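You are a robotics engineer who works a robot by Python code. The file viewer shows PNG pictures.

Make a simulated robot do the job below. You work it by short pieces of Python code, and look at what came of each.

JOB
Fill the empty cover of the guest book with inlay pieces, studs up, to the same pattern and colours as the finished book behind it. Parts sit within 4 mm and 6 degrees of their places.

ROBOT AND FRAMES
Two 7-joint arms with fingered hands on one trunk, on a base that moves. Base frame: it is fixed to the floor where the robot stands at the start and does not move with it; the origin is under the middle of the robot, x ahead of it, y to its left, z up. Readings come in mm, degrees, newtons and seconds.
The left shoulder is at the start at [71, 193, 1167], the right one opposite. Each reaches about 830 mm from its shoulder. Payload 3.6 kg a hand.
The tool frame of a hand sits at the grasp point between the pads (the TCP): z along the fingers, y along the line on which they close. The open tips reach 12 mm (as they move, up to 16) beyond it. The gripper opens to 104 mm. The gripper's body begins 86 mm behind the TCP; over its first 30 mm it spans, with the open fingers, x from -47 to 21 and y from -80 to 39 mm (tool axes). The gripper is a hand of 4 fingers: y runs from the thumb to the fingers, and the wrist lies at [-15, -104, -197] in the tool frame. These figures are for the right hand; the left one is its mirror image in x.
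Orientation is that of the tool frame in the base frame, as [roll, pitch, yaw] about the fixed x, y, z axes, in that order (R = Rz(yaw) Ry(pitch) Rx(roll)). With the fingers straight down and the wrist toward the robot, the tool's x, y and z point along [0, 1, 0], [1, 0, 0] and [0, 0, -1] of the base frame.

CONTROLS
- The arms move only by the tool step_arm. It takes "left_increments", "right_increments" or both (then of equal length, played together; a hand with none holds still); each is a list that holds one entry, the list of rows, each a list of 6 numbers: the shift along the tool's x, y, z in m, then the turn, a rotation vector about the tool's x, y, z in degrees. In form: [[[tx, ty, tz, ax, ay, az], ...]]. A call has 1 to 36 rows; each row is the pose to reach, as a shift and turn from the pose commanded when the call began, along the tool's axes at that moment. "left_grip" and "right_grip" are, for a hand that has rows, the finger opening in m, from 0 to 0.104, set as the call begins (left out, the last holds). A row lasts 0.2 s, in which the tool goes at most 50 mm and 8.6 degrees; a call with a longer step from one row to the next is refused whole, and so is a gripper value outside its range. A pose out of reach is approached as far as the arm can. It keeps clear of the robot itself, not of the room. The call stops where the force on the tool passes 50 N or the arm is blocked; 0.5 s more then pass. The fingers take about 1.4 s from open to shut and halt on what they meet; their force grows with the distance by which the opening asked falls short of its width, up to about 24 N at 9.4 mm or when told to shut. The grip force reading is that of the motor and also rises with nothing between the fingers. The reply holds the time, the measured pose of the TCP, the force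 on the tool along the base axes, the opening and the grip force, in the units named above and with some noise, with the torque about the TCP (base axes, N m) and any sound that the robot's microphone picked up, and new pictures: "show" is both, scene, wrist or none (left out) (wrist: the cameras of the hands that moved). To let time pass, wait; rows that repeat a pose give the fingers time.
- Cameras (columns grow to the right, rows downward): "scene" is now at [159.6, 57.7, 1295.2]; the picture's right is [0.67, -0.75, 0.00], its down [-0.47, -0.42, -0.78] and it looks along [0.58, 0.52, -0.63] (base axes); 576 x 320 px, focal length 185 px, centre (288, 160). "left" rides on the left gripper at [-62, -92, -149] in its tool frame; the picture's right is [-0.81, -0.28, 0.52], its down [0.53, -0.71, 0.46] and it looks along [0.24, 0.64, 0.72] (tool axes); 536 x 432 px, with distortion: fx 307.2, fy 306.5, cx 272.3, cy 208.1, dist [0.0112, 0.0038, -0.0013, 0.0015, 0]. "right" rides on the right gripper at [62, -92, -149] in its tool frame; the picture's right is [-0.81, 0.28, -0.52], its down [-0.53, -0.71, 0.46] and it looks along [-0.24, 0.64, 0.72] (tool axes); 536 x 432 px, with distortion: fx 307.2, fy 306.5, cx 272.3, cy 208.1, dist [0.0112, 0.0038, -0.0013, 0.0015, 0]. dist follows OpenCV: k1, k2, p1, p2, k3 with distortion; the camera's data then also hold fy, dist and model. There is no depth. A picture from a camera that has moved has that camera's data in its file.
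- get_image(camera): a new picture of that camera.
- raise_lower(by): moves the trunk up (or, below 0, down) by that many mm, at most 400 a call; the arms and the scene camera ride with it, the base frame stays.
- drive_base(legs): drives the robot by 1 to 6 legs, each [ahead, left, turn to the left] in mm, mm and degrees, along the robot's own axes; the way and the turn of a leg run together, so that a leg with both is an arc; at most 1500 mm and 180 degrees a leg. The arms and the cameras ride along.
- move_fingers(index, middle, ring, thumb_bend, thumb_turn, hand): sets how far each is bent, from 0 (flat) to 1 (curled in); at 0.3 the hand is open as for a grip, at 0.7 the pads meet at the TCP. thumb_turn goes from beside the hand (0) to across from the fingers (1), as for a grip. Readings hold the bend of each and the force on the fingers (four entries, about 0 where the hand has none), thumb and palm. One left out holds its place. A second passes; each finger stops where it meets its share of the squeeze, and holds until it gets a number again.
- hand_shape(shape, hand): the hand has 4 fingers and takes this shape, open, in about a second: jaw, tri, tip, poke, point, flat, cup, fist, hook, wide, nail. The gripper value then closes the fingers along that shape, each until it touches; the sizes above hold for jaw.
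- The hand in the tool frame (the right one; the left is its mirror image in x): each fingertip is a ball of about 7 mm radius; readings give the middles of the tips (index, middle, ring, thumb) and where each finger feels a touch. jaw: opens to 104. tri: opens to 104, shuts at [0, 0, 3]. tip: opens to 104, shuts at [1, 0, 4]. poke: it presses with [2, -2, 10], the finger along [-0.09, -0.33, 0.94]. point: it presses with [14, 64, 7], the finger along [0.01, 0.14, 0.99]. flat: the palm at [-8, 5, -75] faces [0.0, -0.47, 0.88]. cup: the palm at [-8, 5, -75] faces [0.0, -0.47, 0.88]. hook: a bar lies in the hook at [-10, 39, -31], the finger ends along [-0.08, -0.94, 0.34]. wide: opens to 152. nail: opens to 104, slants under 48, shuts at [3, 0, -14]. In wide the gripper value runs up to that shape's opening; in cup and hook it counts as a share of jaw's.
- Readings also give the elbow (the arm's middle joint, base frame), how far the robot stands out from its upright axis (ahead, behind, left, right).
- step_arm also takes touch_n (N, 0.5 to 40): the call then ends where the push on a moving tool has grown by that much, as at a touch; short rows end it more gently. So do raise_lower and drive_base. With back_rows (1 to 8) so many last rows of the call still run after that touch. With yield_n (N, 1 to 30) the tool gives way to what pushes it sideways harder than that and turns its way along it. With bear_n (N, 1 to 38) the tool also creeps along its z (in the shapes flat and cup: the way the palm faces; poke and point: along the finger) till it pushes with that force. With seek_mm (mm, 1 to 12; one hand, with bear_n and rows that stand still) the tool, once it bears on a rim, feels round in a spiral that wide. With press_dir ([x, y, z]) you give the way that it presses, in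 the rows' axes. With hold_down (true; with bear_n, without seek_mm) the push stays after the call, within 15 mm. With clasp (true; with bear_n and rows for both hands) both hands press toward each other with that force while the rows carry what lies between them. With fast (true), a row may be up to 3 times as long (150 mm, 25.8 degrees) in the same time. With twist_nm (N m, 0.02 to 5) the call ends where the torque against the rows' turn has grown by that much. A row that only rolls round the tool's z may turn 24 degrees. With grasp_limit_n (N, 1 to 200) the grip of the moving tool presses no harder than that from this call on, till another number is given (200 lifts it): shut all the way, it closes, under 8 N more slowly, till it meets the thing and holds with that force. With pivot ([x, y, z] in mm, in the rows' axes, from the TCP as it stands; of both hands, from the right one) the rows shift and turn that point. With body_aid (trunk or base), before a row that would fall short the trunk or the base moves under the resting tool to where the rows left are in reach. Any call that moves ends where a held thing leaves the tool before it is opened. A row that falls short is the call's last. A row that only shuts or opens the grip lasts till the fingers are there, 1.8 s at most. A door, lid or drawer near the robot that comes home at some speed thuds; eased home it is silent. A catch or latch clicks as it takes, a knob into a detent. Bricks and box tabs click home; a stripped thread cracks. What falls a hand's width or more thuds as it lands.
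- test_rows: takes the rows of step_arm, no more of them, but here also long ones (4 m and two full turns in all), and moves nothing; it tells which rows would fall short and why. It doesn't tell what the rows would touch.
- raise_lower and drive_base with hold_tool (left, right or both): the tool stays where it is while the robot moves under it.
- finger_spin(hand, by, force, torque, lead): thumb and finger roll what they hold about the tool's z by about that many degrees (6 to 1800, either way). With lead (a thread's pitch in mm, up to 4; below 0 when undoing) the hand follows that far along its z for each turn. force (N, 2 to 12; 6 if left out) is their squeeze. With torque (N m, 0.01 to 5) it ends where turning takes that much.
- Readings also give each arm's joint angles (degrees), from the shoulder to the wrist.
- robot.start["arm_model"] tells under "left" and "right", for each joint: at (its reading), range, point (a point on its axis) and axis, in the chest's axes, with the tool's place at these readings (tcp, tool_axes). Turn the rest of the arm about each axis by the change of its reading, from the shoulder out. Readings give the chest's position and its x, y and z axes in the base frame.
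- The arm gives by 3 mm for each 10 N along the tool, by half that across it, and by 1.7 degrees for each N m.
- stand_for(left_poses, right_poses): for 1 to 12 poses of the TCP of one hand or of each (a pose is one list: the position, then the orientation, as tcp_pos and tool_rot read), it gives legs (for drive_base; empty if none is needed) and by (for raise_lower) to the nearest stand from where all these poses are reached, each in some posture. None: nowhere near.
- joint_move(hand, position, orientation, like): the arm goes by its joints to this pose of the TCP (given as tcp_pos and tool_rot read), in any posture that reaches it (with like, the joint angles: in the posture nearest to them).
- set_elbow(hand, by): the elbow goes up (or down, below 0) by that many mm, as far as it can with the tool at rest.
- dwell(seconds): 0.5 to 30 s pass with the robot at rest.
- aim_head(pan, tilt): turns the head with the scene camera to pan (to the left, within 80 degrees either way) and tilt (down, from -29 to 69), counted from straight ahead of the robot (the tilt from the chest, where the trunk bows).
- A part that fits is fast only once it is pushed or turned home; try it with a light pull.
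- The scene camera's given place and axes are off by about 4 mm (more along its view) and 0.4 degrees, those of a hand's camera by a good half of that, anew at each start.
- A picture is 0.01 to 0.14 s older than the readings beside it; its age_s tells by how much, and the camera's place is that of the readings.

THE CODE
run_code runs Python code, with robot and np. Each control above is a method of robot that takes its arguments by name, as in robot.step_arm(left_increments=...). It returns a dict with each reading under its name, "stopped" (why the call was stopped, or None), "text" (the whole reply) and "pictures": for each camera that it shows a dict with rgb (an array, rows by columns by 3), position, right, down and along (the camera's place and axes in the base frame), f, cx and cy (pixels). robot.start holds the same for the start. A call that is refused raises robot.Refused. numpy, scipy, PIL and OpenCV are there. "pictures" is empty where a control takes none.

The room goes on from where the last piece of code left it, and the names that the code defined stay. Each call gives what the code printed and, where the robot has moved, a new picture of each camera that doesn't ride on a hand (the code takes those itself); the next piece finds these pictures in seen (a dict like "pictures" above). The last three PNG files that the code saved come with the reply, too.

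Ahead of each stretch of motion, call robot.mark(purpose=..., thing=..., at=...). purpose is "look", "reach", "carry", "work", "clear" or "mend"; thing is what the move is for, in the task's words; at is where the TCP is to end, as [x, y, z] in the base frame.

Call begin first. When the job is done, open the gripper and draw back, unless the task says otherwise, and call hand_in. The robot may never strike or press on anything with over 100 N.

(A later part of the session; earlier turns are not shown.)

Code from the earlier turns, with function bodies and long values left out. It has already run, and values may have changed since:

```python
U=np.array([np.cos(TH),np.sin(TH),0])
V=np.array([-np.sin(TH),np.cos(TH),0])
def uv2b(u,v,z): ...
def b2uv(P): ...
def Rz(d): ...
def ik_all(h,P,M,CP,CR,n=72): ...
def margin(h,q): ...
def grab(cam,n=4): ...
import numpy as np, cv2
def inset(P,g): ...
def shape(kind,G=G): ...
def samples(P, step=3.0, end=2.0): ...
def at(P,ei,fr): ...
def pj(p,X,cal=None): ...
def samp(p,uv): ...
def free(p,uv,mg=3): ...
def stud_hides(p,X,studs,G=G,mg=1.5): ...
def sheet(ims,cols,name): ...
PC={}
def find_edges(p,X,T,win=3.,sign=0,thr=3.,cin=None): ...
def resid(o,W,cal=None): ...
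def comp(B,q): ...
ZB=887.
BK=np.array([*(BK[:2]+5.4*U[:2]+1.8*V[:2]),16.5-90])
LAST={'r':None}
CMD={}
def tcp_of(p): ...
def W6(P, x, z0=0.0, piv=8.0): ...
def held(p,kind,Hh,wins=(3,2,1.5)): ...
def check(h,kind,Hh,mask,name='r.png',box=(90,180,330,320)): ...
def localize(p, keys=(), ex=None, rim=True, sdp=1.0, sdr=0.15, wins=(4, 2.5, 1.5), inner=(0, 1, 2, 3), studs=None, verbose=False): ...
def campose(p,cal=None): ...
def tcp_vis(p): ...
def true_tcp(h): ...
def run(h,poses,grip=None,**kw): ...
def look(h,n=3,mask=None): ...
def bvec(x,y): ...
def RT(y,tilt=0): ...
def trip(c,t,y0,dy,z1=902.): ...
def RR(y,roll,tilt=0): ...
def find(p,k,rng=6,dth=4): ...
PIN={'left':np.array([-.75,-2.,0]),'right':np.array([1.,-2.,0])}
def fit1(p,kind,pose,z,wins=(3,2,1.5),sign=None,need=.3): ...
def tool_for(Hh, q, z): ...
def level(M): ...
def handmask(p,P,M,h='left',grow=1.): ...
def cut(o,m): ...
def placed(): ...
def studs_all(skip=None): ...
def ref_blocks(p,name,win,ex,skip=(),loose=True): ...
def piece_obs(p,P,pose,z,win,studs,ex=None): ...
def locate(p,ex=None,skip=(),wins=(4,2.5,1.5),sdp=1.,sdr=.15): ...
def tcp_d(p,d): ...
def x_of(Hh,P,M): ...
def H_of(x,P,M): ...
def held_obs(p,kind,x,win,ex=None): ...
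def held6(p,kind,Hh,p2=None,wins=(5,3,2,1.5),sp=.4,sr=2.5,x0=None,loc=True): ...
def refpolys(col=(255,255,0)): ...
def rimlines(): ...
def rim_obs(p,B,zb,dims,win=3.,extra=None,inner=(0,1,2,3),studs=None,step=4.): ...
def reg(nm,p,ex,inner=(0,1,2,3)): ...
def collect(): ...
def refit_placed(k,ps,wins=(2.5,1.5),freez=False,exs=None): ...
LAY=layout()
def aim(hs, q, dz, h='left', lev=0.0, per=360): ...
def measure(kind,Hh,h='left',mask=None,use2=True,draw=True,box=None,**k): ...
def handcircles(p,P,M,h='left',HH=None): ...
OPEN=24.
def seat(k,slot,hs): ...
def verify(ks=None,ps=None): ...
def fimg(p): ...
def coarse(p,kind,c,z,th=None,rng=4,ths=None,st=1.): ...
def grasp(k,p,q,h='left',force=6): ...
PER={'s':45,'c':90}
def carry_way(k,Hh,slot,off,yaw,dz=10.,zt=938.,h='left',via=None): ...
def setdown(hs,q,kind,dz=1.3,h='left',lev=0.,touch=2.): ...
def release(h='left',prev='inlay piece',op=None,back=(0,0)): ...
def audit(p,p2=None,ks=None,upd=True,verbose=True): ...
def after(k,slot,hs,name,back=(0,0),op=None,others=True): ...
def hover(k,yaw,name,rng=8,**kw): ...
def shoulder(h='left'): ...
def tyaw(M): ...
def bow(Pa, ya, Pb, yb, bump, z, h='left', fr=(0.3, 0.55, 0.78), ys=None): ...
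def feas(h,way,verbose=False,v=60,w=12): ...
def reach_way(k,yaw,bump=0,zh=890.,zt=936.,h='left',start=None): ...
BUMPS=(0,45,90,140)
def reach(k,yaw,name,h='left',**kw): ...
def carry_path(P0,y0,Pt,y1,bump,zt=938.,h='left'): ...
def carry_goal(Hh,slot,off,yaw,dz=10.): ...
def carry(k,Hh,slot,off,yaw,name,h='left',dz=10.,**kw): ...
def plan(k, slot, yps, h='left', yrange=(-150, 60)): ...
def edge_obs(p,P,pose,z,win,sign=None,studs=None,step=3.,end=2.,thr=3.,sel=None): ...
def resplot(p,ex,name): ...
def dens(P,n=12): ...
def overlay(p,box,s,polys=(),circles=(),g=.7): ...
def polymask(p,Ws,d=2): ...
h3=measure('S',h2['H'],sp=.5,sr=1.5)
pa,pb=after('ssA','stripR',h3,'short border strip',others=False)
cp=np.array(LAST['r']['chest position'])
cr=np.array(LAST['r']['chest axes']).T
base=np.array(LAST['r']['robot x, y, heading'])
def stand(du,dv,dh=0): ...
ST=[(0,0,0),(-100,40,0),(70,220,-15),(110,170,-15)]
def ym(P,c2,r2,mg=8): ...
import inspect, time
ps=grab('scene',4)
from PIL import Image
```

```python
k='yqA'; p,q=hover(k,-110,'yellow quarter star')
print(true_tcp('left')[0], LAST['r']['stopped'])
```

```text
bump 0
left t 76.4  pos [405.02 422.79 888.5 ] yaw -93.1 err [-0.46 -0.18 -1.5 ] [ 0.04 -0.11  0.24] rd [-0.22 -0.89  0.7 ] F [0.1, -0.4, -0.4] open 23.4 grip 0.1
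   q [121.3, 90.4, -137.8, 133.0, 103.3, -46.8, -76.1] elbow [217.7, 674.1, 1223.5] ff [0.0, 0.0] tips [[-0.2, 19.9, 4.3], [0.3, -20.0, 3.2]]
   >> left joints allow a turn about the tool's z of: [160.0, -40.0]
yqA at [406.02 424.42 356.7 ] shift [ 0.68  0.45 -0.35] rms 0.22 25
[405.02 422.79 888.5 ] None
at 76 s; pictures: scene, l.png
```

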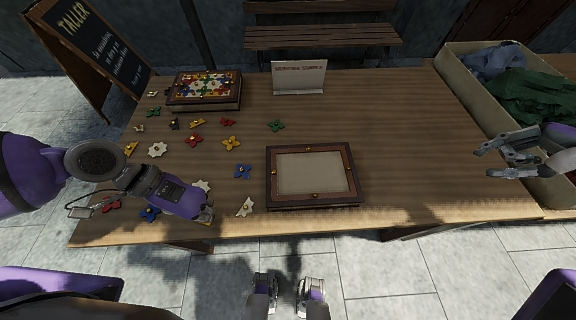

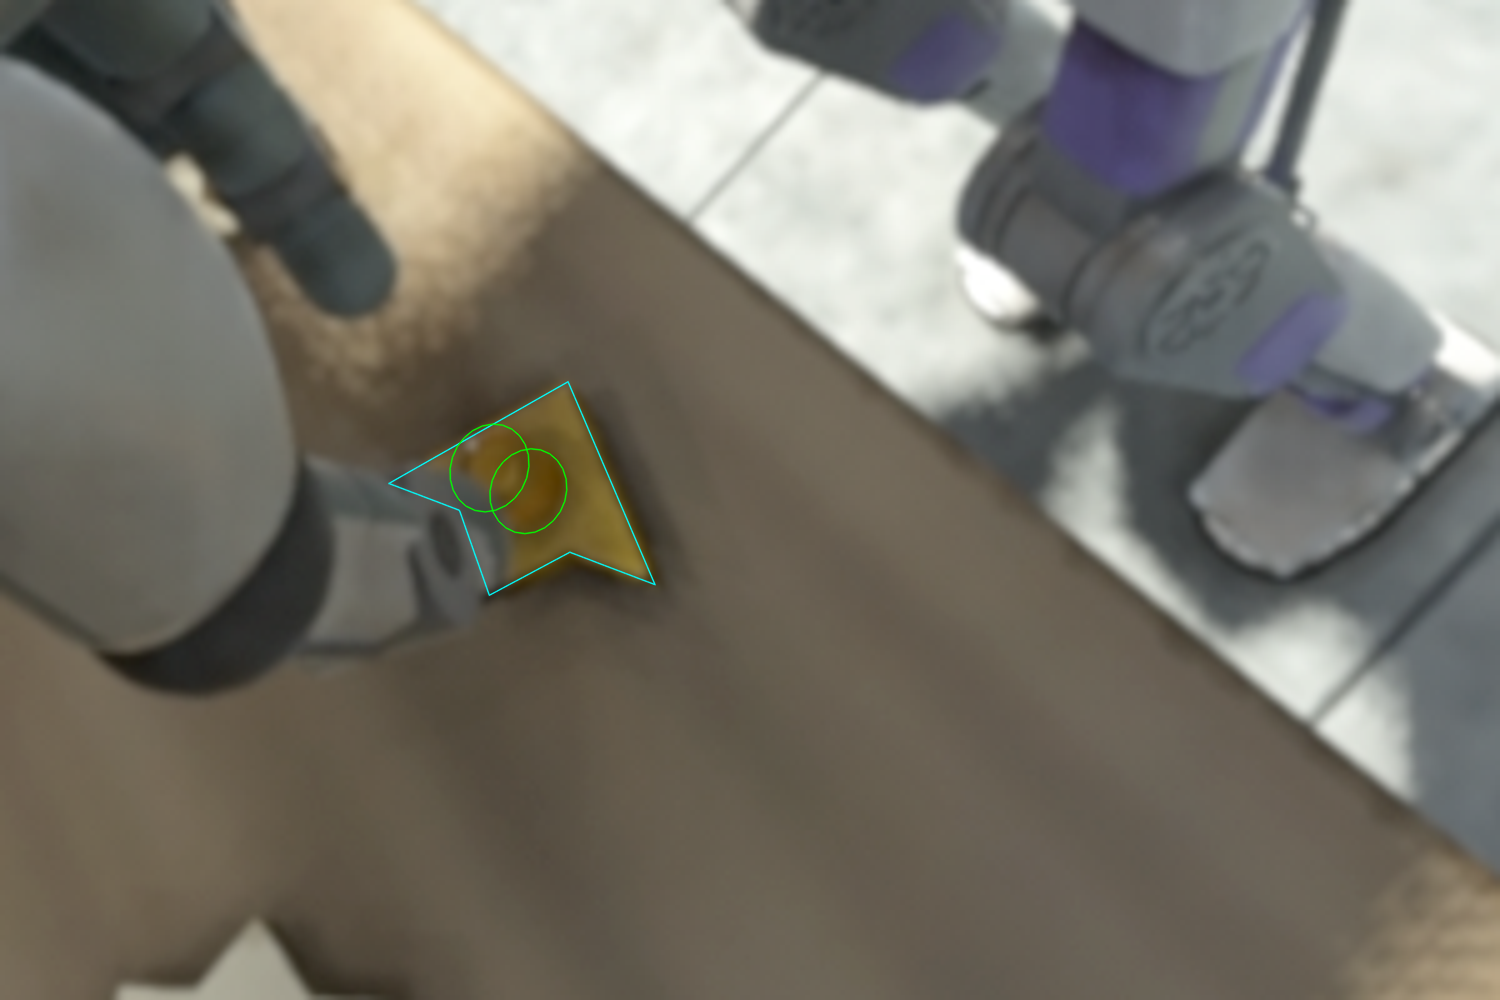

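```python
Hh=grasp(k,p,q)
```

```text
left t 77.7  pos [406.31 424.53 857.48] yaw -93.0 err [-0.03  1.05 -0.02] [ 0.09 -0.09  0.16] rd [-0.21 -0.33  0.22] F [-0.5, -0.6, -0.5] open 23.4 grip 0.0
   q [119.2, 85.7, -141.6, 129.6, 103.6, -40.0, -78.7] elbow [241.1, 674.5, 1224.4] ff [0.0, 0.1] tips [[-0.2, 19.9, 4.3], [0.3, -20.0, 3.2]]
   >> left joints allow a turn about the tool's z of: [180.0, -40.0]
yqA at [405.67 425.72 356.6 ] shift [-0.35  1.3  -0.1 ] rms 0.50 23
stud in tool [-0.72 -1.14 12.1 ]
left t 79.2  pos [406.87 424.   857.57] yaw -93.0 err [0.53 0.25 0.08] [ 0.09 -0.05  0.15] rd [0.43 0.   0.23] F [0.5, 1.1, 0.2] open 6.6 grip 5.9
   q [119.0, 85.6, -141.6, 129.5, 103.6, -39.8, -78.7] elbow [241.1, 674.5, 1224.4] ff [6.1, 6.4] tips [[-1.3, 9.8, 4.0], [-0.5, -11.9, 3.3]]
   >> left joints allow a turn about the tool's z of: [170.0, -40.0]
gripped: moved [ 0.84 -0.78 -3.44] in tool [-0.42 -0.89 12.19] rms 0.48 touch [[-1.7, 6.0, 3.6], [-0.1, -5.9, 3.3]]
at 79 s; pictures: scene, s.png
```

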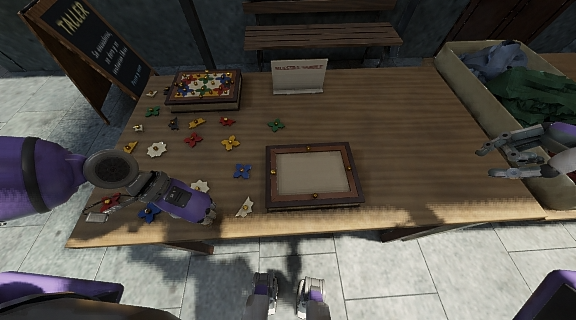

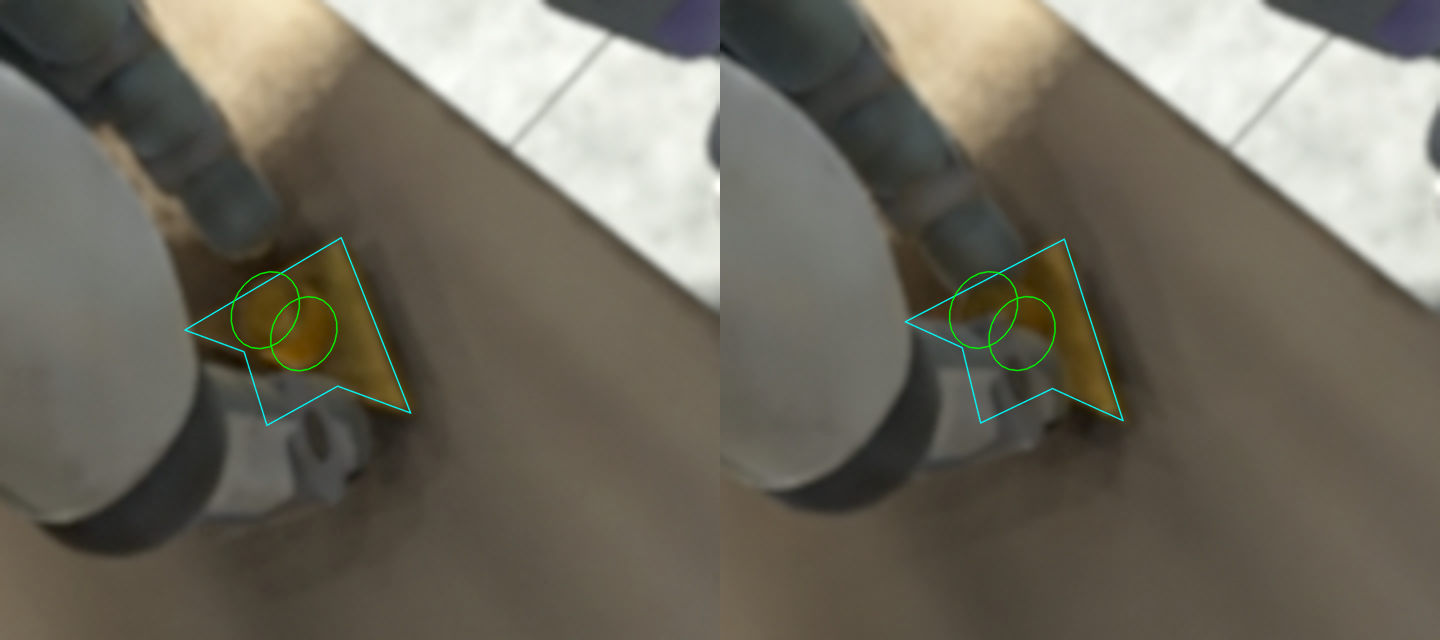

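```python
slot='qFR'; carry(k,Hh,slot,(-.5,-.5,0),0,'yellow quarter star')
h1=measure('q',Hh,sp=.6)
```

```text
turn -110 -> 4 bump 45
left t 83.4  pos [662.84 115.63 912.05] yaw 20.5 err [-0.2  -0.98  0.84] [-0.16  0.29 -0.19] rd [0.06 0.17 0.15] F [0.3, 0.2, 0.2] open 6.5 grip 6.3
   q [92.2, 1.4, -95.8, 98.6, 36.0, -99.8, 108.9] elbow [539.2, 381.7, 1137.4] ff [6.1, 6.1] tips [[-1.3, 9.8, 4.0], [-0.5, -11.9, 3.3]]
   >> left joints allow a turn about the tool's z of: [90.0, -80.0]
held rel [ 84.14  51.3  178.09] dz 9.79 tilt(book xy) [3.94 2.46] sd [0.39 0.34 0.53 0.79 2.12 1.68] n 20 20 rms 0.58 | slip [-0.59 -0.58  0.99 -4.24  2.25  1.56] dcal [-0.18  0.34  0.3 ]
at 83 s; pictures: scene, l.png, r.png
```

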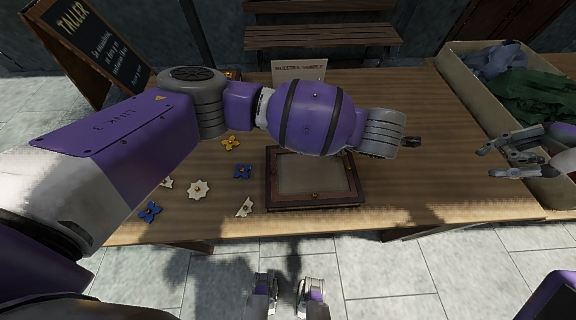

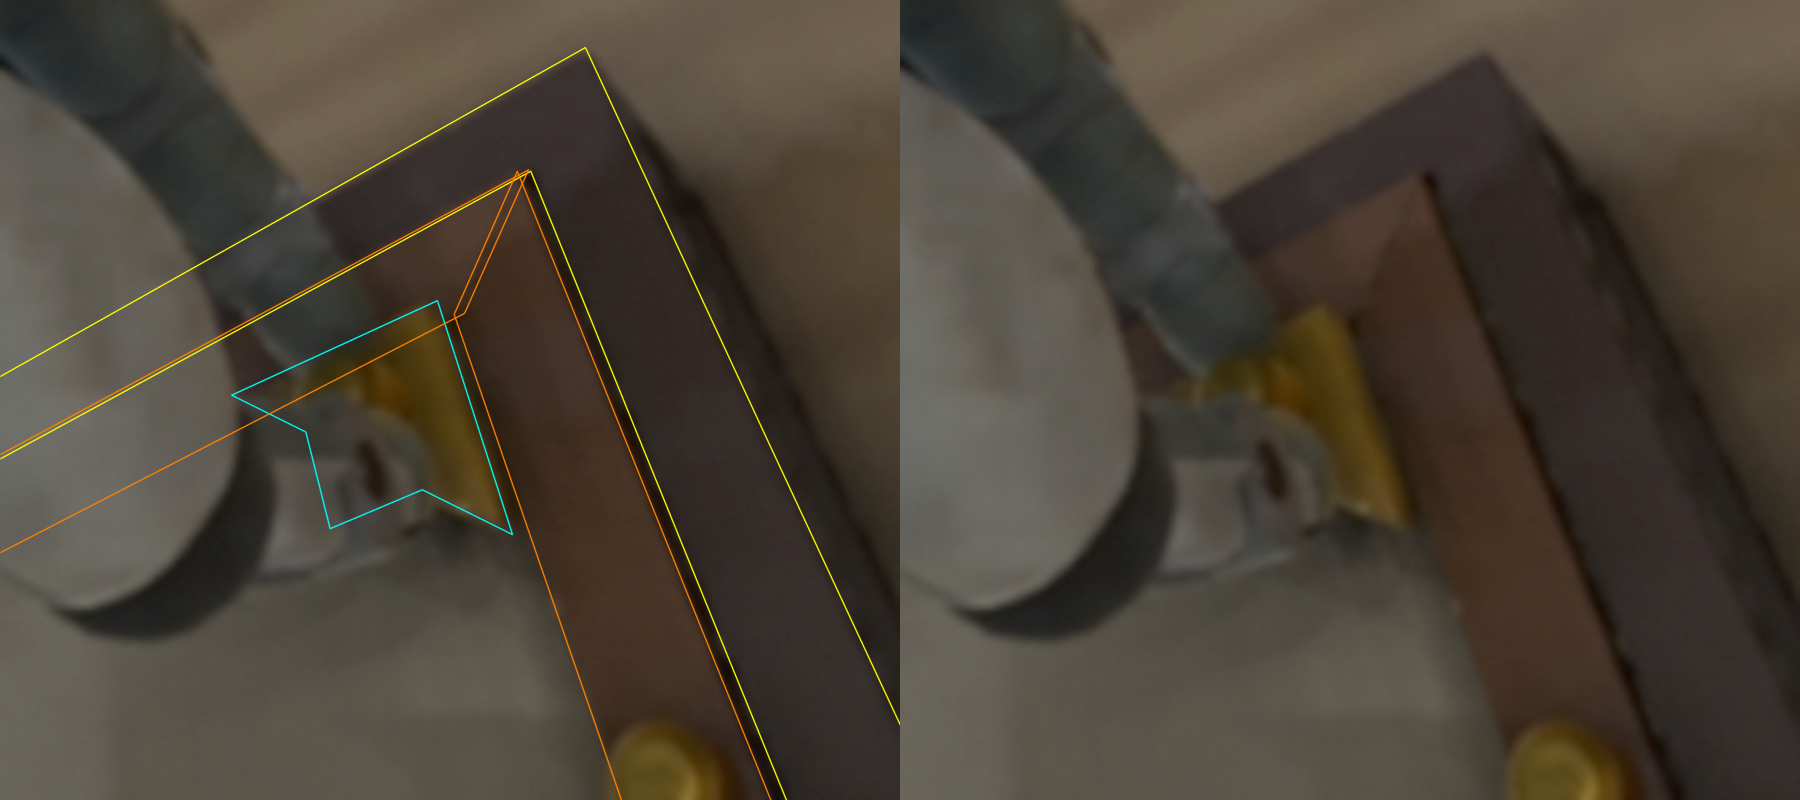

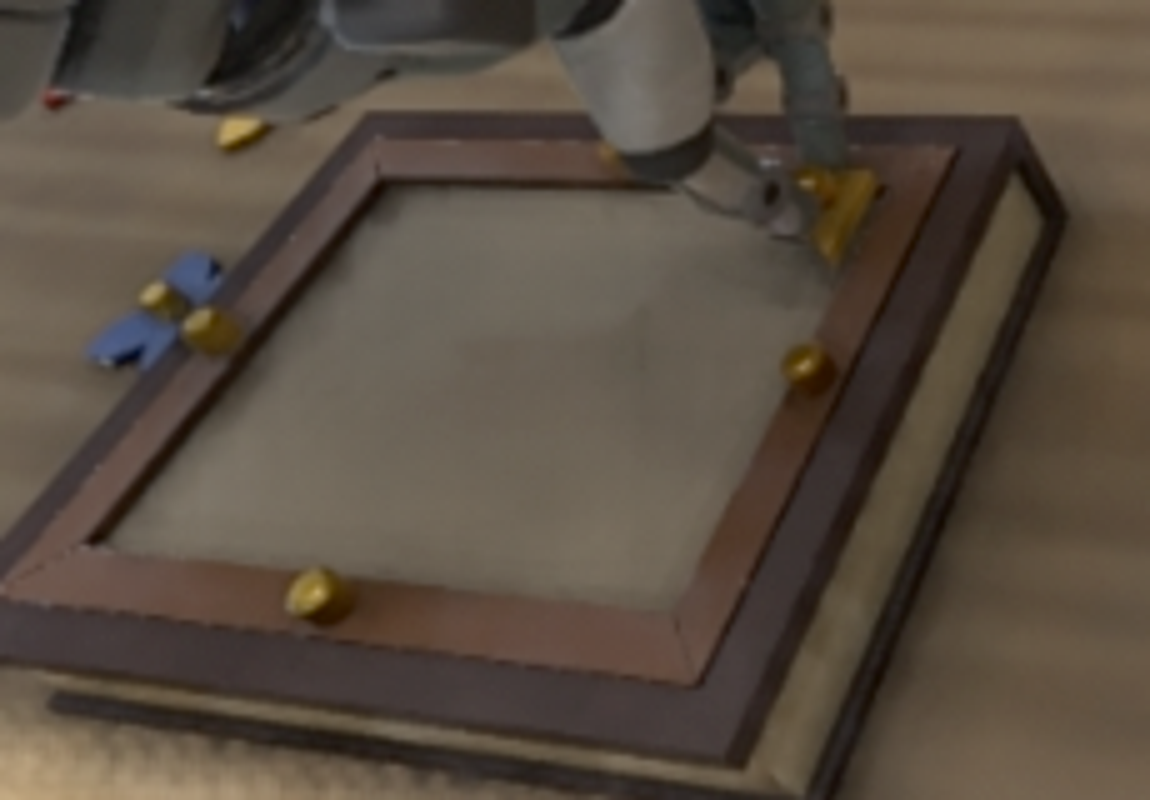

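```python
for sr in (.5,1.5):
    hs=held6(h1['p'],'q',Hh,h1['p2'],sp=.6,sr=sr)
a=[overlay(h1['p2'],(130,215,200,270),12,[(h1['W'],(0,255,255))]+refpolys()),overlay(h1['p2'],(130,215,200,270),12),
   overlay(h1['p'],(250,230,334,296),10,[(hs['W'],(0,255,255))]),overlay(h1['p'],(250,230,334,296),10)]
sheet(a,2,'l.png')
print(h1.keys())
```

```text
held rel [ 84.29  50.57 179.49] dz 9.76 tilt(book xy) [0.03 0.15] sd [0.34 0.29 0.52 0.41 0.5  0.5 ] n 20 22 rms 0.74 | slip [-0.4  -0.76  0.99 -0.23  0.13  0.18] dcal [-0.18  0.32  0.32]
held rel [ 84.22  51.   178.74] dz 9.82 tilt(book xy) [1.81 1.08] sd [0.37 0.31 0.52 0.69 1.4  1.24] n 20 21 rms 0.67 | slip [-0.5  -0.61  0.94 -2.06  0.96  0.94] dcal [-0.2   0.28  0.34]
dict_keys(['x', 'H', 'P', 'M', 'q', 'c', 'o', 'o2', 'W', 'tilt', 'cmd', 'p', 'p2'])
at 83 s; pictures: l.png
```

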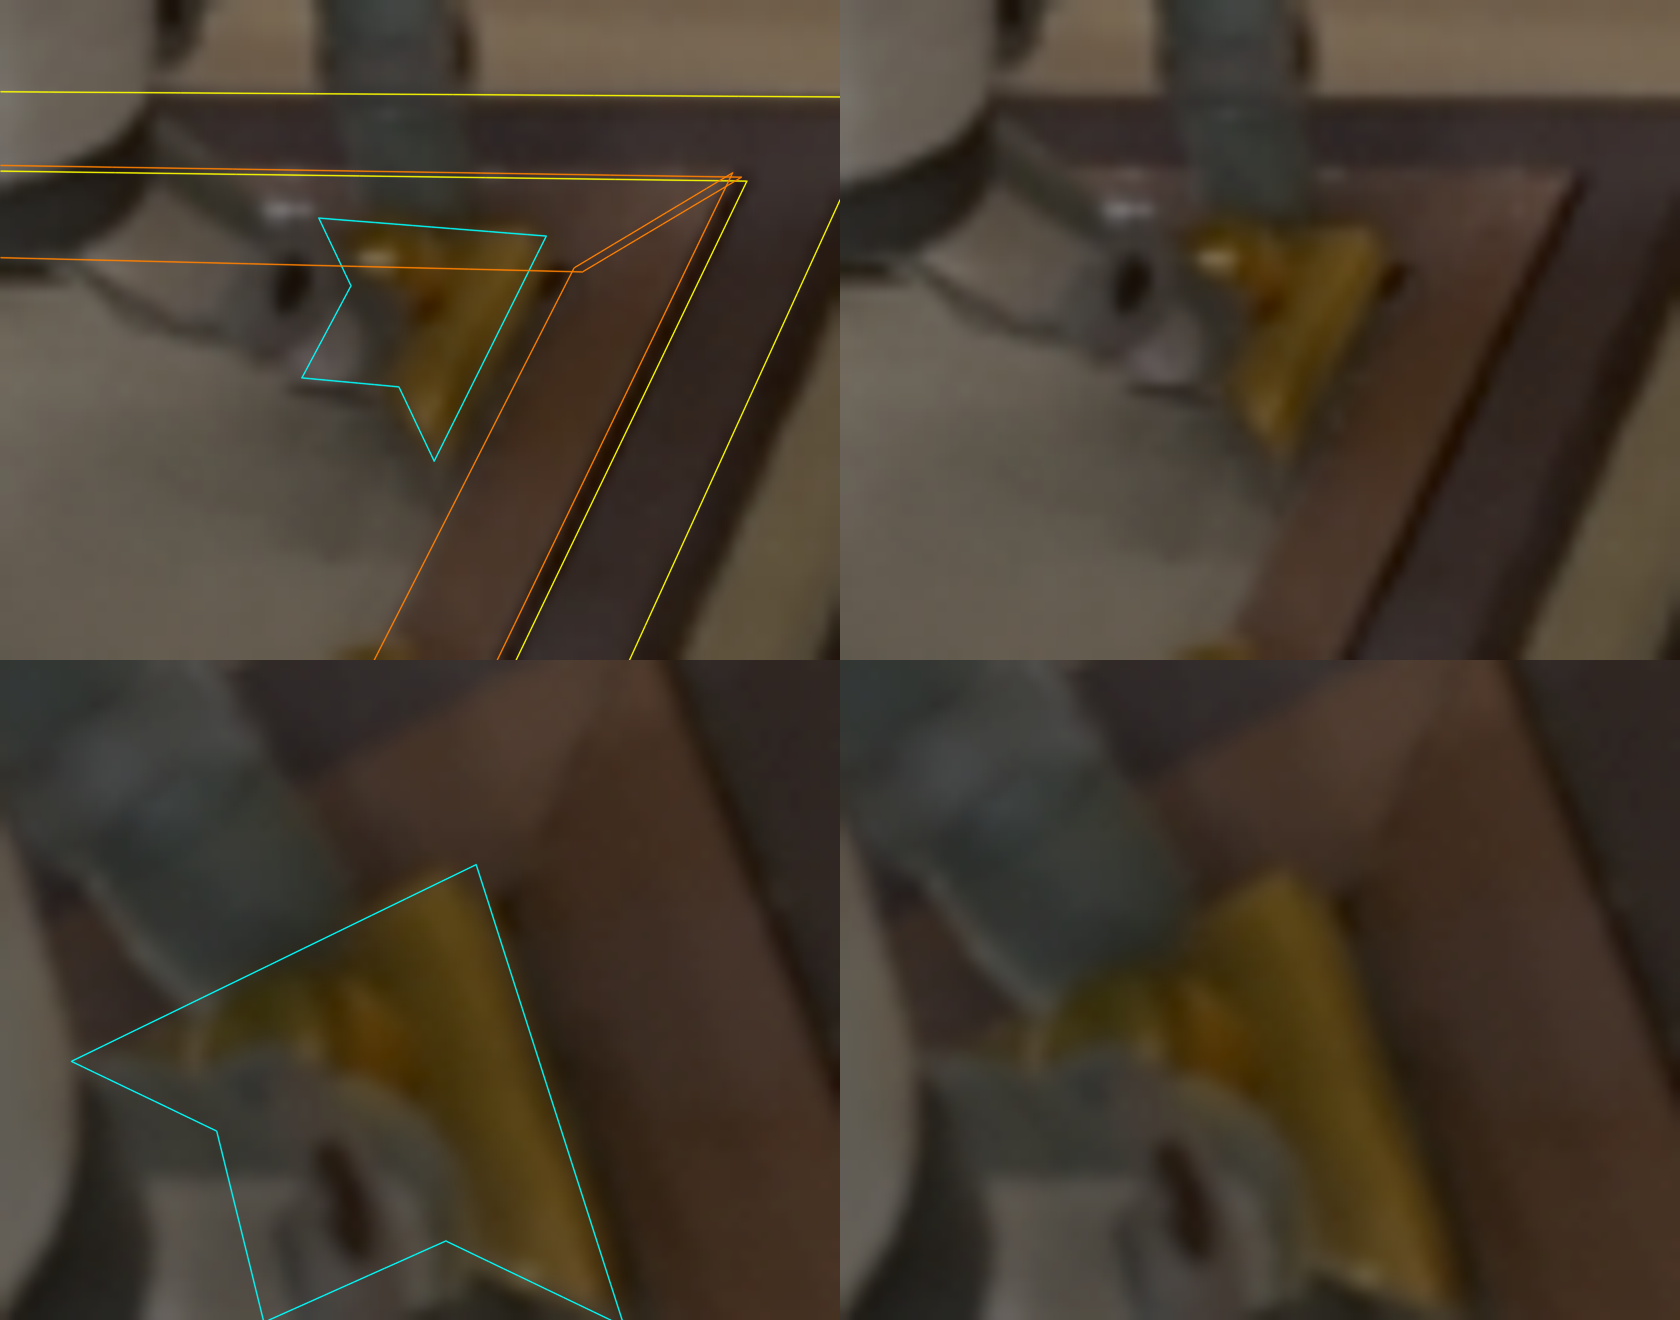

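```python
import dis, io
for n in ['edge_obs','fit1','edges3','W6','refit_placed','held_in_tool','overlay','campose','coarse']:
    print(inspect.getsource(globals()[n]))
def brief(f):
    out=[];line=None;cur=[]
    for i in dis.get_instructions(f):
        if i.starts_line and cur: out.append(' '.join(cur)); cur=[]
        if i.opname.startswith(('LOAD','STORE','BINARY_OP','COMPARE')) and i.argrepr: cur.append((('=' if i.opname.startswith('STORE') else '')+i.argrepr.replace('NULL + ',''))[:24])
    out.append(' '.join(cur)); print(f.__name__ if hasattr(f,'__name__') else f.co_name); print('\n'.join(out))
for f in (held_obs,piece_obs,find_edges,resid): brief(f)
```

```text
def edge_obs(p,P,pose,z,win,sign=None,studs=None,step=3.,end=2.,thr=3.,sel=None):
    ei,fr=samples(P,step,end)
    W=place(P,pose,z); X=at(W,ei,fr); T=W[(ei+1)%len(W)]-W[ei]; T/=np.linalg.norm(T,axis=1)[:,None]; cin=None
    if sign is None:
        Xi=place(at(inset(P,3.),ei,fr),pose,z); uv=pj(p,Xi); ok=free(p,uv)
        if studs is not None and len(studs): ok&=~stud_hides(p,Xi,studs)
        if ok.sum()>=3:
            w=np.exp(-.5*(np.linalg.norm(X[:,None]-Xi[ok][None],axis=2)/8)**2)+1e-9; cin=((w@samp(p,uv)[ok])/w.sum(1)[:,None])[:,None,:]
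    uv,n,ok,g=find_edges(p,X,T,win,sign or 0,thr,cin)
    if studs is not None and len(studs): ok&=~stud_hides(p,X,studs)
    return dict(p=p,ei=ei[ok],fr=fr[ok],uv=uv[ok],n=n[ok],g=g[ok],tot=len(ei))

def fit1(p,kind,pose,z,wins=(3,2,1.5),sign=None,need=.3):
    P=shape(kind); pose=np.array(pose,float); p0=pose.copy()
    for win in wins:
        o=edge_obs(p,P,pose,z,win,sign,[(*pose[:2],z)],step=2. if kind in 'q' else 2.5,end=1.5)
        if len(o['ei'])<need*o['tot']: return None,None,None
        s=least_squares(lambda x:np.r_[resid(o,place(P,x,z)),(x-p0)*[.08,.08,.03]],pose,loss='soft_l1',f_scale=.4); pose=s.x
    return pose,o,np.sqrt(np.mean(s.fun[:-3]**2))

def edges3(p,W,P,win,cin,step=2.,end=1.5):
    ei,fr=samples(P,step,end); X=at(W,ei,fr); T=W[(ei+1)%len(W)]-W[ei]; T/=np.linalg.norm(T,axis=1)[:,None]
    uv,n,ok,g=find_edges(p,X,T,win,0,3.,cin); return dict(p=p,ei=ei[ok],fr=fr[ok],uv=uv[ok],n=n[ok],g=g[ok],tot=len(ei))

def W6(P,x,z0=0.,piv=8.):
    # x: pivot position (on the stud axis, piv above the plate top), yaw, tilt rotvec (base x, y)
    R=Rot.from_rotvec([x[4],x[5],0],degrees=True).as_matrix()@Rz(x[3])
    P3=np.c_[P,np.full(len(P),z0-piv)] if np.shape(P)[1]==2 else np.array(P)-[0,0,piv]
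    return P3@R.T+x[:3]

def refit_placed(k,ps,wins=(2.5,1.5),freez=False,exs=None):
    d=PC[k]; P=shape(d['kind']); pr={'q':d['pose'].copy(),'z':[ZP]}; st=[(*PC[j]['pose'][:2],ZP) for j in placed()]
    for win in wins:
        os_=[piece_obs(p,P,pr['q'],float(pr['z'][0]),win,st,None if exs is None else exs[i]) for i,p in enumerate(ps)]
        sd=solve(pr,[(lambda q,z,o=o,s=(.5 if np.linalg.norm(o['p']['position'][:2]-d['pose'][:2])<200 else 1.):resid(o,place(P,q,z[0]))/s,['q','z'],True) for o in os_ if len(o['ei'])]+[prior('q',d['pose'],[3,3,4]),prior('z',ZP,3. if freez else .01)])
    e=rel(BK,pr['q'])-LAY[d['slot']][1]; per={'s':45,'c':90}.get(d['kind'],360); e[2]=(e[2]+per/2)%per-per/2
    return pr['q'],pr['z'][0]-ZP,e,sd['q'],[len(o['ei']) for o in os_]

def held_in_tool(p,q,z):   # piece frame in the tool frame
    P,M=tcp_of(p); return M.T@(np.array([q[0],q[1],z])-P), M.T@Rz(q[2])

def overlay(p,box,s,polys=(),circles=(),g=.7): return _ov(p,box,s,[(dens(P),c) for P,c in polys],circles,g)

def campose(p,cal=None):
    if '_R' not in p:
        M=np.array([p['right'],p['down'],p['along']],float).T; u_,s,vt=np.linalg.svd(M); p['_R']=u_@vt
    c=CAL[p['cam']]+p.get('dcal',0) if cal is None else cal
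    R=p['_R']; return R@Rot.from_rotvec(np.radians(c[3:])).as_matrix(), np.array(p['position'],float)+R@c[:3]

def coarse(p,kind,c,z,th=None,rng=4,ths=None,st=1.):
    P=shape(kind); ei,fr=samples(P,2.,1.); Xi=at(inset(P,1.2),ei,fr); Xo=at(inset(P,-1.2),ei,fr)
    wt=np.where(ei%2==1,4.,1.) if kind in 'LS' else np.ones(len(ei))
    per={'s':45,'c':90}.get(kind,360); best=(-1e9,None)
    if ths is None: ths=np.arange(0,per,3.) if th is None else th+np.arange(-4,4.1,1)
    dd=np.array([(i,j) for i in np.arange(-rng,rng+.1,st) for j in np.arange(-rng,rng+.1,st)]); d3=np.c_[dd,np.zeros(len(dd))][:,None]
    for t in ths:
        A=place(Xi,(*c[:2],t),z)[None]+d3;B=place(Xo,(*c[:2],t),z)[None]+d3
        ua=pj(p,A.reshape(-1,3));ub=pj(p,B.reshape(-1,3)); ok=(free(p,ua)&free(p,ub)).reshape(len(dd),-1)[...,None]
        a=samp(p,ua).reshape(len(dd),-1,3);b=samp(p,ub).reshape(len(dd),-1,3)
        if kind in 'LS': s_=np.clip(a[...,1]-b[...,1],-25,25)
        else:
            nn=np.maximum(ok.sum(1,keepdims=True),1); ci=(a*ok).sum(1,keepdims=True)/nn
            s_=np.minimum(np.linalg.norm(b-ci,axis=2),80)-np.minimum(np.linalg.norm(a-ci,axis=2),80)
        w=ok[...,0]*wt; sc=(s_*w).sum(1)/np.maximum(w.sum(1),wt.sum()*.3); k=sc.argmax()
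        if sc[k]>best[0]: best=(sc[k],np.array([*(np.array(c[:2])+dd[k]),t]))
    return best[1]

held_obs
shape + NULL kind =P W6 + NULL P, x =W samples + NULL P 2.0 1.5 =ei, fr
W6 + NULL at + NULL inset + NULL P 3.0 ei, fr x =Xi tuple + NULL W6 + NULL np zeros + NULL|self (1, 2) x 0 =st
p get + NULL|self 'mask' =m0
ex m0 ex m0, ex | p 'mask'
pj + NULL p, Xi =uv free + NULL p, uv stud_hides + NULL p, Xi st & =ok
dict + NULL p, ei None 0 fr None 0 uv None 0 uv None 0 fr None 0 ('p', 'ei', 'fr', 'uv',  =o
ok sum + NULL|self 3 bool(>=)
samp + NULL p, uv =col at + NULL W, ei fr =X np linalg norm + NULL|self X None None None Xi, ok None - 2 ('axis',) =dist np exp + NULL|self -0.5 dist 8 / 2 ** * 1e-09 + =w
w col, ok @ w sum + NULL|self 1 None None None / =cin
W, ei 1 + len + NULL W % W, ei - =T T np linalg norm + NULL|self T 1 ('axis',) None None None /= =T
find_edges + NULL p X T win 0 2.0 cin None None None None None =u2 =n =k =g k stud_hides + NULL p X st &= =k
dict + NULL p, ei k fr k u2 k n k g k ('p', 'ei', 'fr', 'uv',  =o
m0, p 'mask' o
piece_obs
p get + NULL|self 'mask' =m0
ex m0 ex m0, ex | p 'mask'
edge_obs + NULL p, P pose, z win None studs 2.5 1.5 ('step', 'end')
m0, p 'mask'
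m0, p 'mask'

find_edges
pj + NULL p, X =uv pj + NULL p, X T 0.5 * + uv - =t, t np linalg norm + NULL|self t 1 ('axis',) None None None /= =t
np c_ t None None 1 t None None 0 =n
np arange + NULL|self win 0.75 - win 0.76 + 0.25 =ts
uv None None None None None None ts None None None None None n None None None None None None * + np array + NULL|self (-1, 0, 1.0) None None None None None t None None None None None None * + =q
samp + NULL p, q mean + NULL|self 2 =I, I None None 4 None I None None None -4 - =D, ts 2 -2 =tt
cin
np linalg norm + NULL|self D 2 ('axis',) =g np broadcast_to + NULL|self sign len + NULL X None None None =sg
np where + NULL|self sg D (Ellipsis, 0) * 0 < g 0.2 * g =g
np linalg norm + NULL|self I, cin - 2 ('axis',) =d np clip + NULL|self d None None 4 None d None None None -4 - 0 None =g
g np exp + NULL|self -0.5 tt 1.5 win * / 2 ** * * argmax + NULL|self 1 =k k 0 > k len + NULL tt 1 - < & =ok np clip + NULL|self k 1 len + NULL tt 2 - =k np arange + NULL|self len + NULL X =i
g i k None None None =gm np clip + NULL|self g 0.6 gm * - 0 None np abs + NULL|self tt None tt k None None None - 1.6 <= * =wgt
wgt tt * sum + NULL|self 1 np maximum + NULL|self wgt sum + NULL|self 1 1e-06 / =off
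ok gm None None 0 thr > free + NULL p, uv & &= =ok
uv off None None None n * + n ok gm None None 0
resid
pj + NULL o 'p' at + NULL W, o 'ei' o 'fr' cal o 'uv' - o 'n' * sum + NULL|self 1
at 83 s; pictures: none, as the robot has not moved
```

```python
_held_obs=held_obs; _resid=resid
SIDE={'f':0.5}
def side_off(p,W,ei,fr,f,t=6.,tp=1.):
    X=at(W,ei,fr); T=W[(ei+1)%len(W)]-W[ei]; T/=np.linalg.norm(T,axis=1)[:,None]
    sg=np.sign(np.sum(W[:,0]*np.roll(W[:,1],-1)-W[:,1]*np.roll(W[:,0],-1))); N=sg*np.c_[T[:,1],-T[:,0],0*T[:,0]]
    v=campose(p)[1]-X; vis=(v*N).sum(1)*t-v[:,2]*tp>0
    return f*vis[:,None]*(-t*np.array([0,0,1.])-tp*N),vis
def resid(o,W,cal=None):
    return ((pj(o['p'],at(W,o['ei'],o['fr'])+o.get('off',0),cal)-o['uv'])*o['n']).sum(1)
def held_obs(p,kind,x,win,ex=None):
    o=_held_obs(p,kind,x,win,ex)
    if len(o['ei']): o['off'],o['vis']=side_off(p,W6(shape(kind),x),o['ei'],o['fr'],SIDE['f'])
    return o
for f in (0,.3,.5,.75,1):
    SIDE['f']=f; print(f)
    for sr in (.7,2.5): hs=held6(h1['p'],'q',Hh,h1['p2'],sp=.6,sr=sr)
    print('   ',hs['o']['ei'],hs['o']['vis'].astype(int),resid(hs['o'],hs['W']).round(1)); print('   ',hs['o2']['ei'],hs['o2']['vis'].astype(int),resid(hs['o2'],hs['W']).round(1))
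```

```text
0
held rel [ 84.27  50.65 179.37] dz 9.76 tilt(book xy) [0.26 0.28] sd [0.35 0.29 0.52 0.5  0.69 0.67] n 20 22 rms 0.73 | slip [-0.42 -0.75  0.99 -0.47  0.25  0.31] dcal [-0.19  0.28  0.35]
held rel [ 84.15  51.27 178.06] dz 9.85 tilt(book xy) [4.02 2.47] sd [0.39 0.34 0.53 0.78 2.12 1.66] n 20 22 rms 0.57 | slip [-0.59 -0.6   0.96 -4.32  2.26  1.59] dcal [-0.19  0.35  0.27]
    [0 0 4 4 4 4 5 5 5 5 5 5 5 5 5 5 5 5 5 5] [0 0 0 0 0 0 1 1 1 1 1 1 1 1 1 1 1 1 1 1] [-0.7 -0.6 -1.4 -1.4 -0.7 -0.   0.3 -0.4 -0.6 -0.5 -0.3 -0.1  0.2 -0.1  0.1  0.2  0.1 -0.   0.   0.3]
    [0 0 0 4 4 4 4 4 5 5 5 5 5 5 5 5 5 5 5 5 5 5] [0 0 0 0 0 0 0 0 1 1 1 1 1 1 1 1 1 1 1 1 1 1] [-0.3 -0.5 -0.3 -0.4 -0.6 -0.6 -0.4 -0.2 -0.9 -0.5 -0.1  1.1 -0.8 -0.9 -0.9 -0.9 -1.  -1.  -0.9 -1.  -1.1 -0.7]
0.3
held rel [ 84.07  50.73 179.35] dz 10.21 tilt(book xy) [0.23 0.2 ] sd [0.35 0.29 0.5  0.5  0.69 0.67] n 20 20 rms 0.67 | slip [-0.19 -0.6   0.63 -0.44  0.19  0.33] dcal [-0.26  0.28  0.24]
held rel [ 83.99  51.15 178.22] dz 10.28 tilt(book xy) [3.49 1.87] sd [0.38 0.34 0.52 0.78 2.1  1.62] n 20 21 rms 0.53 | slip [-0.32 -0.58  0.62 -3.77  1.7   1.44] dcal [-0.27  0.33  0.15]
    [0 0 4 4 4 4 5 5 5 5 5 5 5 5 5 5 5 5 5 5] [0 0 0 0 0 0 1 1 1 1 1 1 1 1 1 1 1 1 1 1] [-0.7 -0.5 -1.2 -1.2 -0.6 -0.1  0.2 -0.5 -0.7 -0.5 -0.3 -0.2  0.1  0.3  0.1  0.1  0.  -0.1 -0.   0.6]
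    [0 0 0 4 4 4 4 5 5 5 5 5 5 5 5 5 5 5 5 5 5] [0 0 0 0 0 0 0 1 1 1 1 1 1 1 1 1 1 1 1 1 1] [-0.2 -0.3 -0.1 -0.4 -0.5 -0.3  0.  -0.5 -0.1  0.5  1.6 -0.6 -0.6 -0.6 -0.6 -0.6 -0.6 -0.5 -0.6 -0.7 -0.2]
0.5
held rel [ 84.02  50.79 179.46] dz 10.87 tilt(book xy) [0.16 0.05] sd [0.35 0.29 0.5  0.5  0.69 0.66] n 19 20 rms 0.58 | slip [-0.09 -0.41  0.17 -0.35  0.07  0.21] dcal [-0.4   0.29  0.01]
held rel [ 83.95  51.01 178.51] dz 10.77 tilt(book xy) [2.43 0.88] sd [0.38 0.33 0.51 0.77 2.1  1.58] n 19 22 rms 0.47 | slip [-0.14 -0.52  0.27 -2.67  0.79  1.15] dcal [-0.39  0.29  0.02]
    [0 0 4 4 4 5 5 5 5 5 5 5 5 5 5 5 5 5 5] [0 0 0 0 0 1 1 1 1 1 1 1 1 1 1 1 1 1 1] [-0.6 -0.2 -1.3 -0.7 -0.3  0.1 -0.4 -0.6 -0.5 -0.3 -0.1  0.2  0.2  0.   0.1  0.  -0.1 -0.1  0.6]
    [0 0 0 4 4 4 4 4 5 5 5 5 5 5 5 5 5 5 5 5 5 5] [0 0 0 0 0 0 0 0 1 1 1 1 1 1 1 1 1 1 1 1 1 1] [-0.1 -0.2 -0.   0.2 -0.2 -0.3 -0.2  0.1 -0.4 -0.   0.7  1.7  1.9 -0.4 -0.4 -0.4 -0.4 -0.4 -0.3 -0.4 -0.4  0.1]
0.75
held rel [ 83.86  50.56 179.44] dz 11.67 tilt(book xy) [ 0.04 -0.13] sd [0.36 0.31 0.58 0.52 0.7  0.67] n 18 10 rms 0.54 | slip [ 0.15 -0.47 -0.38 -0.23 -0.06  0.21] dcal [-0.57  0.32 -0.29]
held rel [ 83.87  50.7  178.73] dz 11.54 tilt(book xy) [ 1.32 -0.51] sd [0.41 0.33 0.58 0.81 2.2  1.57] n 18 11 rms 0.49 | slip [ 0.2  -0.52 -0.27 -1.49 -0.51  0.93] dcal [-0.56  0.32 -0.26]
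    [0 0 4 4 4 5 5 5 5 5 5 5 5 5 5 5 5 5] [0 0 0 0 0 1 1 1 1 1 1 1 1 1 1 1 1 1] [-0.4 -0.1 -1.2 -0.6 -0.2 -0.2 -0.6 -0.5 -0.4 -0.1  0.5  0.2 -0.1 -0.  -0.1 -0.2 -0.2  1.1]
    [0 0 4 4 4 4 5 5 5 5 5] [0 0 0 0 0 0 1 1 1 1 1] [-0.1 -0.   0.2  0.   0.   0.2  0.1  0.6  1.6  1.9  0.4]
1
held rel [ 83.42  50.64 179.31] dz 11.89 tilt(book xy) [-0.14 -0.12] sd [0.37 0.33 0.58 0.55 0.7  0.67] n 13 10 rms 0.40 | slip [ 0.59 -0.33 -0.59 -0.05 -0.04  0.35] dcal [-0.59  0.3  -0.31]
held rel [ 83.46  50.78 178.64] dz 11.85 tilt(book xy) [ 0.35 -0.57] sd [0.45 0.35 0.6  0.88 2.25 1.62] n 13 9 rms 0.39 | slip [ 0.61 -0.26 -0.55 -0.52 -0.51  1.03] dcal [-0.59  0.29 -0.3 ]
    [0 0 4 4 4 5 5 5 5 5 5 5 5] [0 0 0 0 0 1 1 1 1 1 1 1 1] [-0.3  0.  -0.8 -0.4  0.  -0.5  0.1 -0.  -0.2 -0.1 -0.1 -0.2  0.8]
    [0 4 4 4 5 5 5 5 5] [0 0 0 0 1 1 1 1 1] [-0.1  0.3  0.2  0.3  1.   1.7  2.   2.2  0.9]
at 83 s; pictures: none, as the robot has not moved
```

```python
def held_obs(p,kind,x,win,ex=None):
    P=shape(kind); W=W6(P,x); ei,fr=samples(P,2.,1.5); Xi=W6(at(inset(P,3.),ei,fr),x); st=[tuple(W6(np.zeros((1,2)),x)[0])]
    m0=p.get('mask')
    if ex is not None: p['mask']=ex if m0 is None else m0|ex
    uv=pj(p,Xi); ok=free(p,uv)&~stud_hides(p,Xi,st); o=dict(p=p,ei=ei[:0],fr=fr[:0],uv=uv[:0],n=uv[:0],g=fr[:0],tot=len(ei))
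    if ok.sum()>=3:
        col=samp(p,uv); X=at(W,ei,fr); w=np.exp(-.5*(np.linalg.norm(X[:,None]-Xi[ok][None],axis=2)/8)**2)+1e-9; cin=(w@col[ok])/w.sum(1)[:,None]
        T=W[(ei+1)%len(W)]-W[ei]; T/=np.linalg.norm(T,axis=1)[:,None]; off,vis=side_off(p,W,ei,fr,SIDE['f'])
        if SIDE.get('drop'): pass
        u2,n,k_,g=find_edges(p,X+off,T,win,0,2.,cin[:,None,:]); k_&=~stud_hides(p,X,st)
        if SIDE.get('drop'): k_&=~vis
        o=dict(p=p,ei=ei[k_],fr=fr[k_],uv=u2[k_],n=n[k_],g=g[k_],tot=len(ei),off=off[k_],vis=vis[k_])
    p['mask']=m0; return o
for f in (.5,.75,1):
    SIDE['f']=f; hs=held6(h1['p'],'q',Hh,h1['p2'],sp=.6,sr=1.2)
SIDE['f']=.75; hs=held6(h1['p'],'q',Hh,h1['p2'],sp=.6,sr=1.2); hs['cmd']=h1['cmd']
def setdown(hs,q,kind,dz=1.3,h='left',lev=0.,touch=2.,snug=(0,0)):
    P,M=aim(hs,q,dz,h,lev,PER.get(kind,360)); top=hs['c'][2]-ZB-dz; sv=bvec(*snug)
    ps=[(P+[0,0,top-1.5],M)] if top>7.5 else []
    ps+=[(P+[0,0,z]+sv*np.clip((4.-z)/3.2,0,1),M) for z in (6.2,4.6,3.1,1.8,.8,0) if z<top-(2 if ps else .3) or z==0]
    return run(h,ps,touch_n=touch)
r=setdown(hs,(83.3,51.7,180),'q',snug=(.8,.6)); print(r['stopped'])
SIDE['f']=.3; h2=measure('q',hs['H'],sp=.5,sr=1.2)
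```

```text
held rel [ 83.99  50.94 179.07] dz 10.53 tilt(book xy) [0.95 0.41] sd [0.36 0.3  0.5  0.63 1.14 1.02] n 19 21 rms 0.56 | slip [-0.14 -0.42  0.4  -1.16  0.37  0.6 ] dcal [-0.31  0.31  0.12]
held rel [ 83.91  50.76 179.26] dz 11.03 tilt(book xy) [0.81 0.15] sd [0.36 0.3  0.49 0.63 1.14 1.02] n 19 19 rms 0.52 | slip [ 0.03 -0.47  0.06 -1.01  0.14  0.4 ] dcal [-0.41  0.34 -0.08]
held rel [ 83.83  50.61 179.34] dz 11.56 tilt(book xy) [ 0.63 -0.14] sd [0.35 0.3  0.49 0.63 1.14 1.01] n 19 20 rms 0.49 | slip [ 0.18 -0.51 -0.31 -0.82 -0.11  0.33] dcal [-0.54  0.32 -0.25]
held rel [ 83.92  50.76 179.26] dz 11.03 tilt(book xy) [0.8  0.14] sd [0.36 0.3  0.49 0.63 1.14 1.02] n 19 20 rms 0.52 | slip [ 0.02 -0.47  0.06 -1.01  0.13  0.4 ] dcal [-0.41  0.34 -0.08]
left t 85.1  pos [664.66 116.5  902.35] yaw 21.2 err [0.23 0.2  0.37] [ 0.02  0.03 -0.09] rd [0.34 0.3  0.15] F [-1.1, 1.3, 1.0] open 6.6 grip 5.9
   q [91.1, 1.0, -96.3, 97.1, 35.0, -99.3, 109.4] elbow [534.9, 376.2, 1130.1] ff [7.3, 6.2] tips [[-1.3, 9.8, 4.0], [-0.5, -11.9, 3.3]]
   >> left joints allow a turn about the tool's z of: [90.0, -80.0]
None
held rel [  82.49   52.21 -178.9 ] dz 1.75 tilt(book xy) [1.16 0.44] sd [0.39 0.32 0.54 0.62 1.15 1.02] n 18 19 rms 0.22 | slip [ 0.7  -0.13 -0.26 -0.3   0.17 -0.88] dcal [-0.52  0.3  -0.25]
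at 85 s; pictures: scene, l.png, r.png
```

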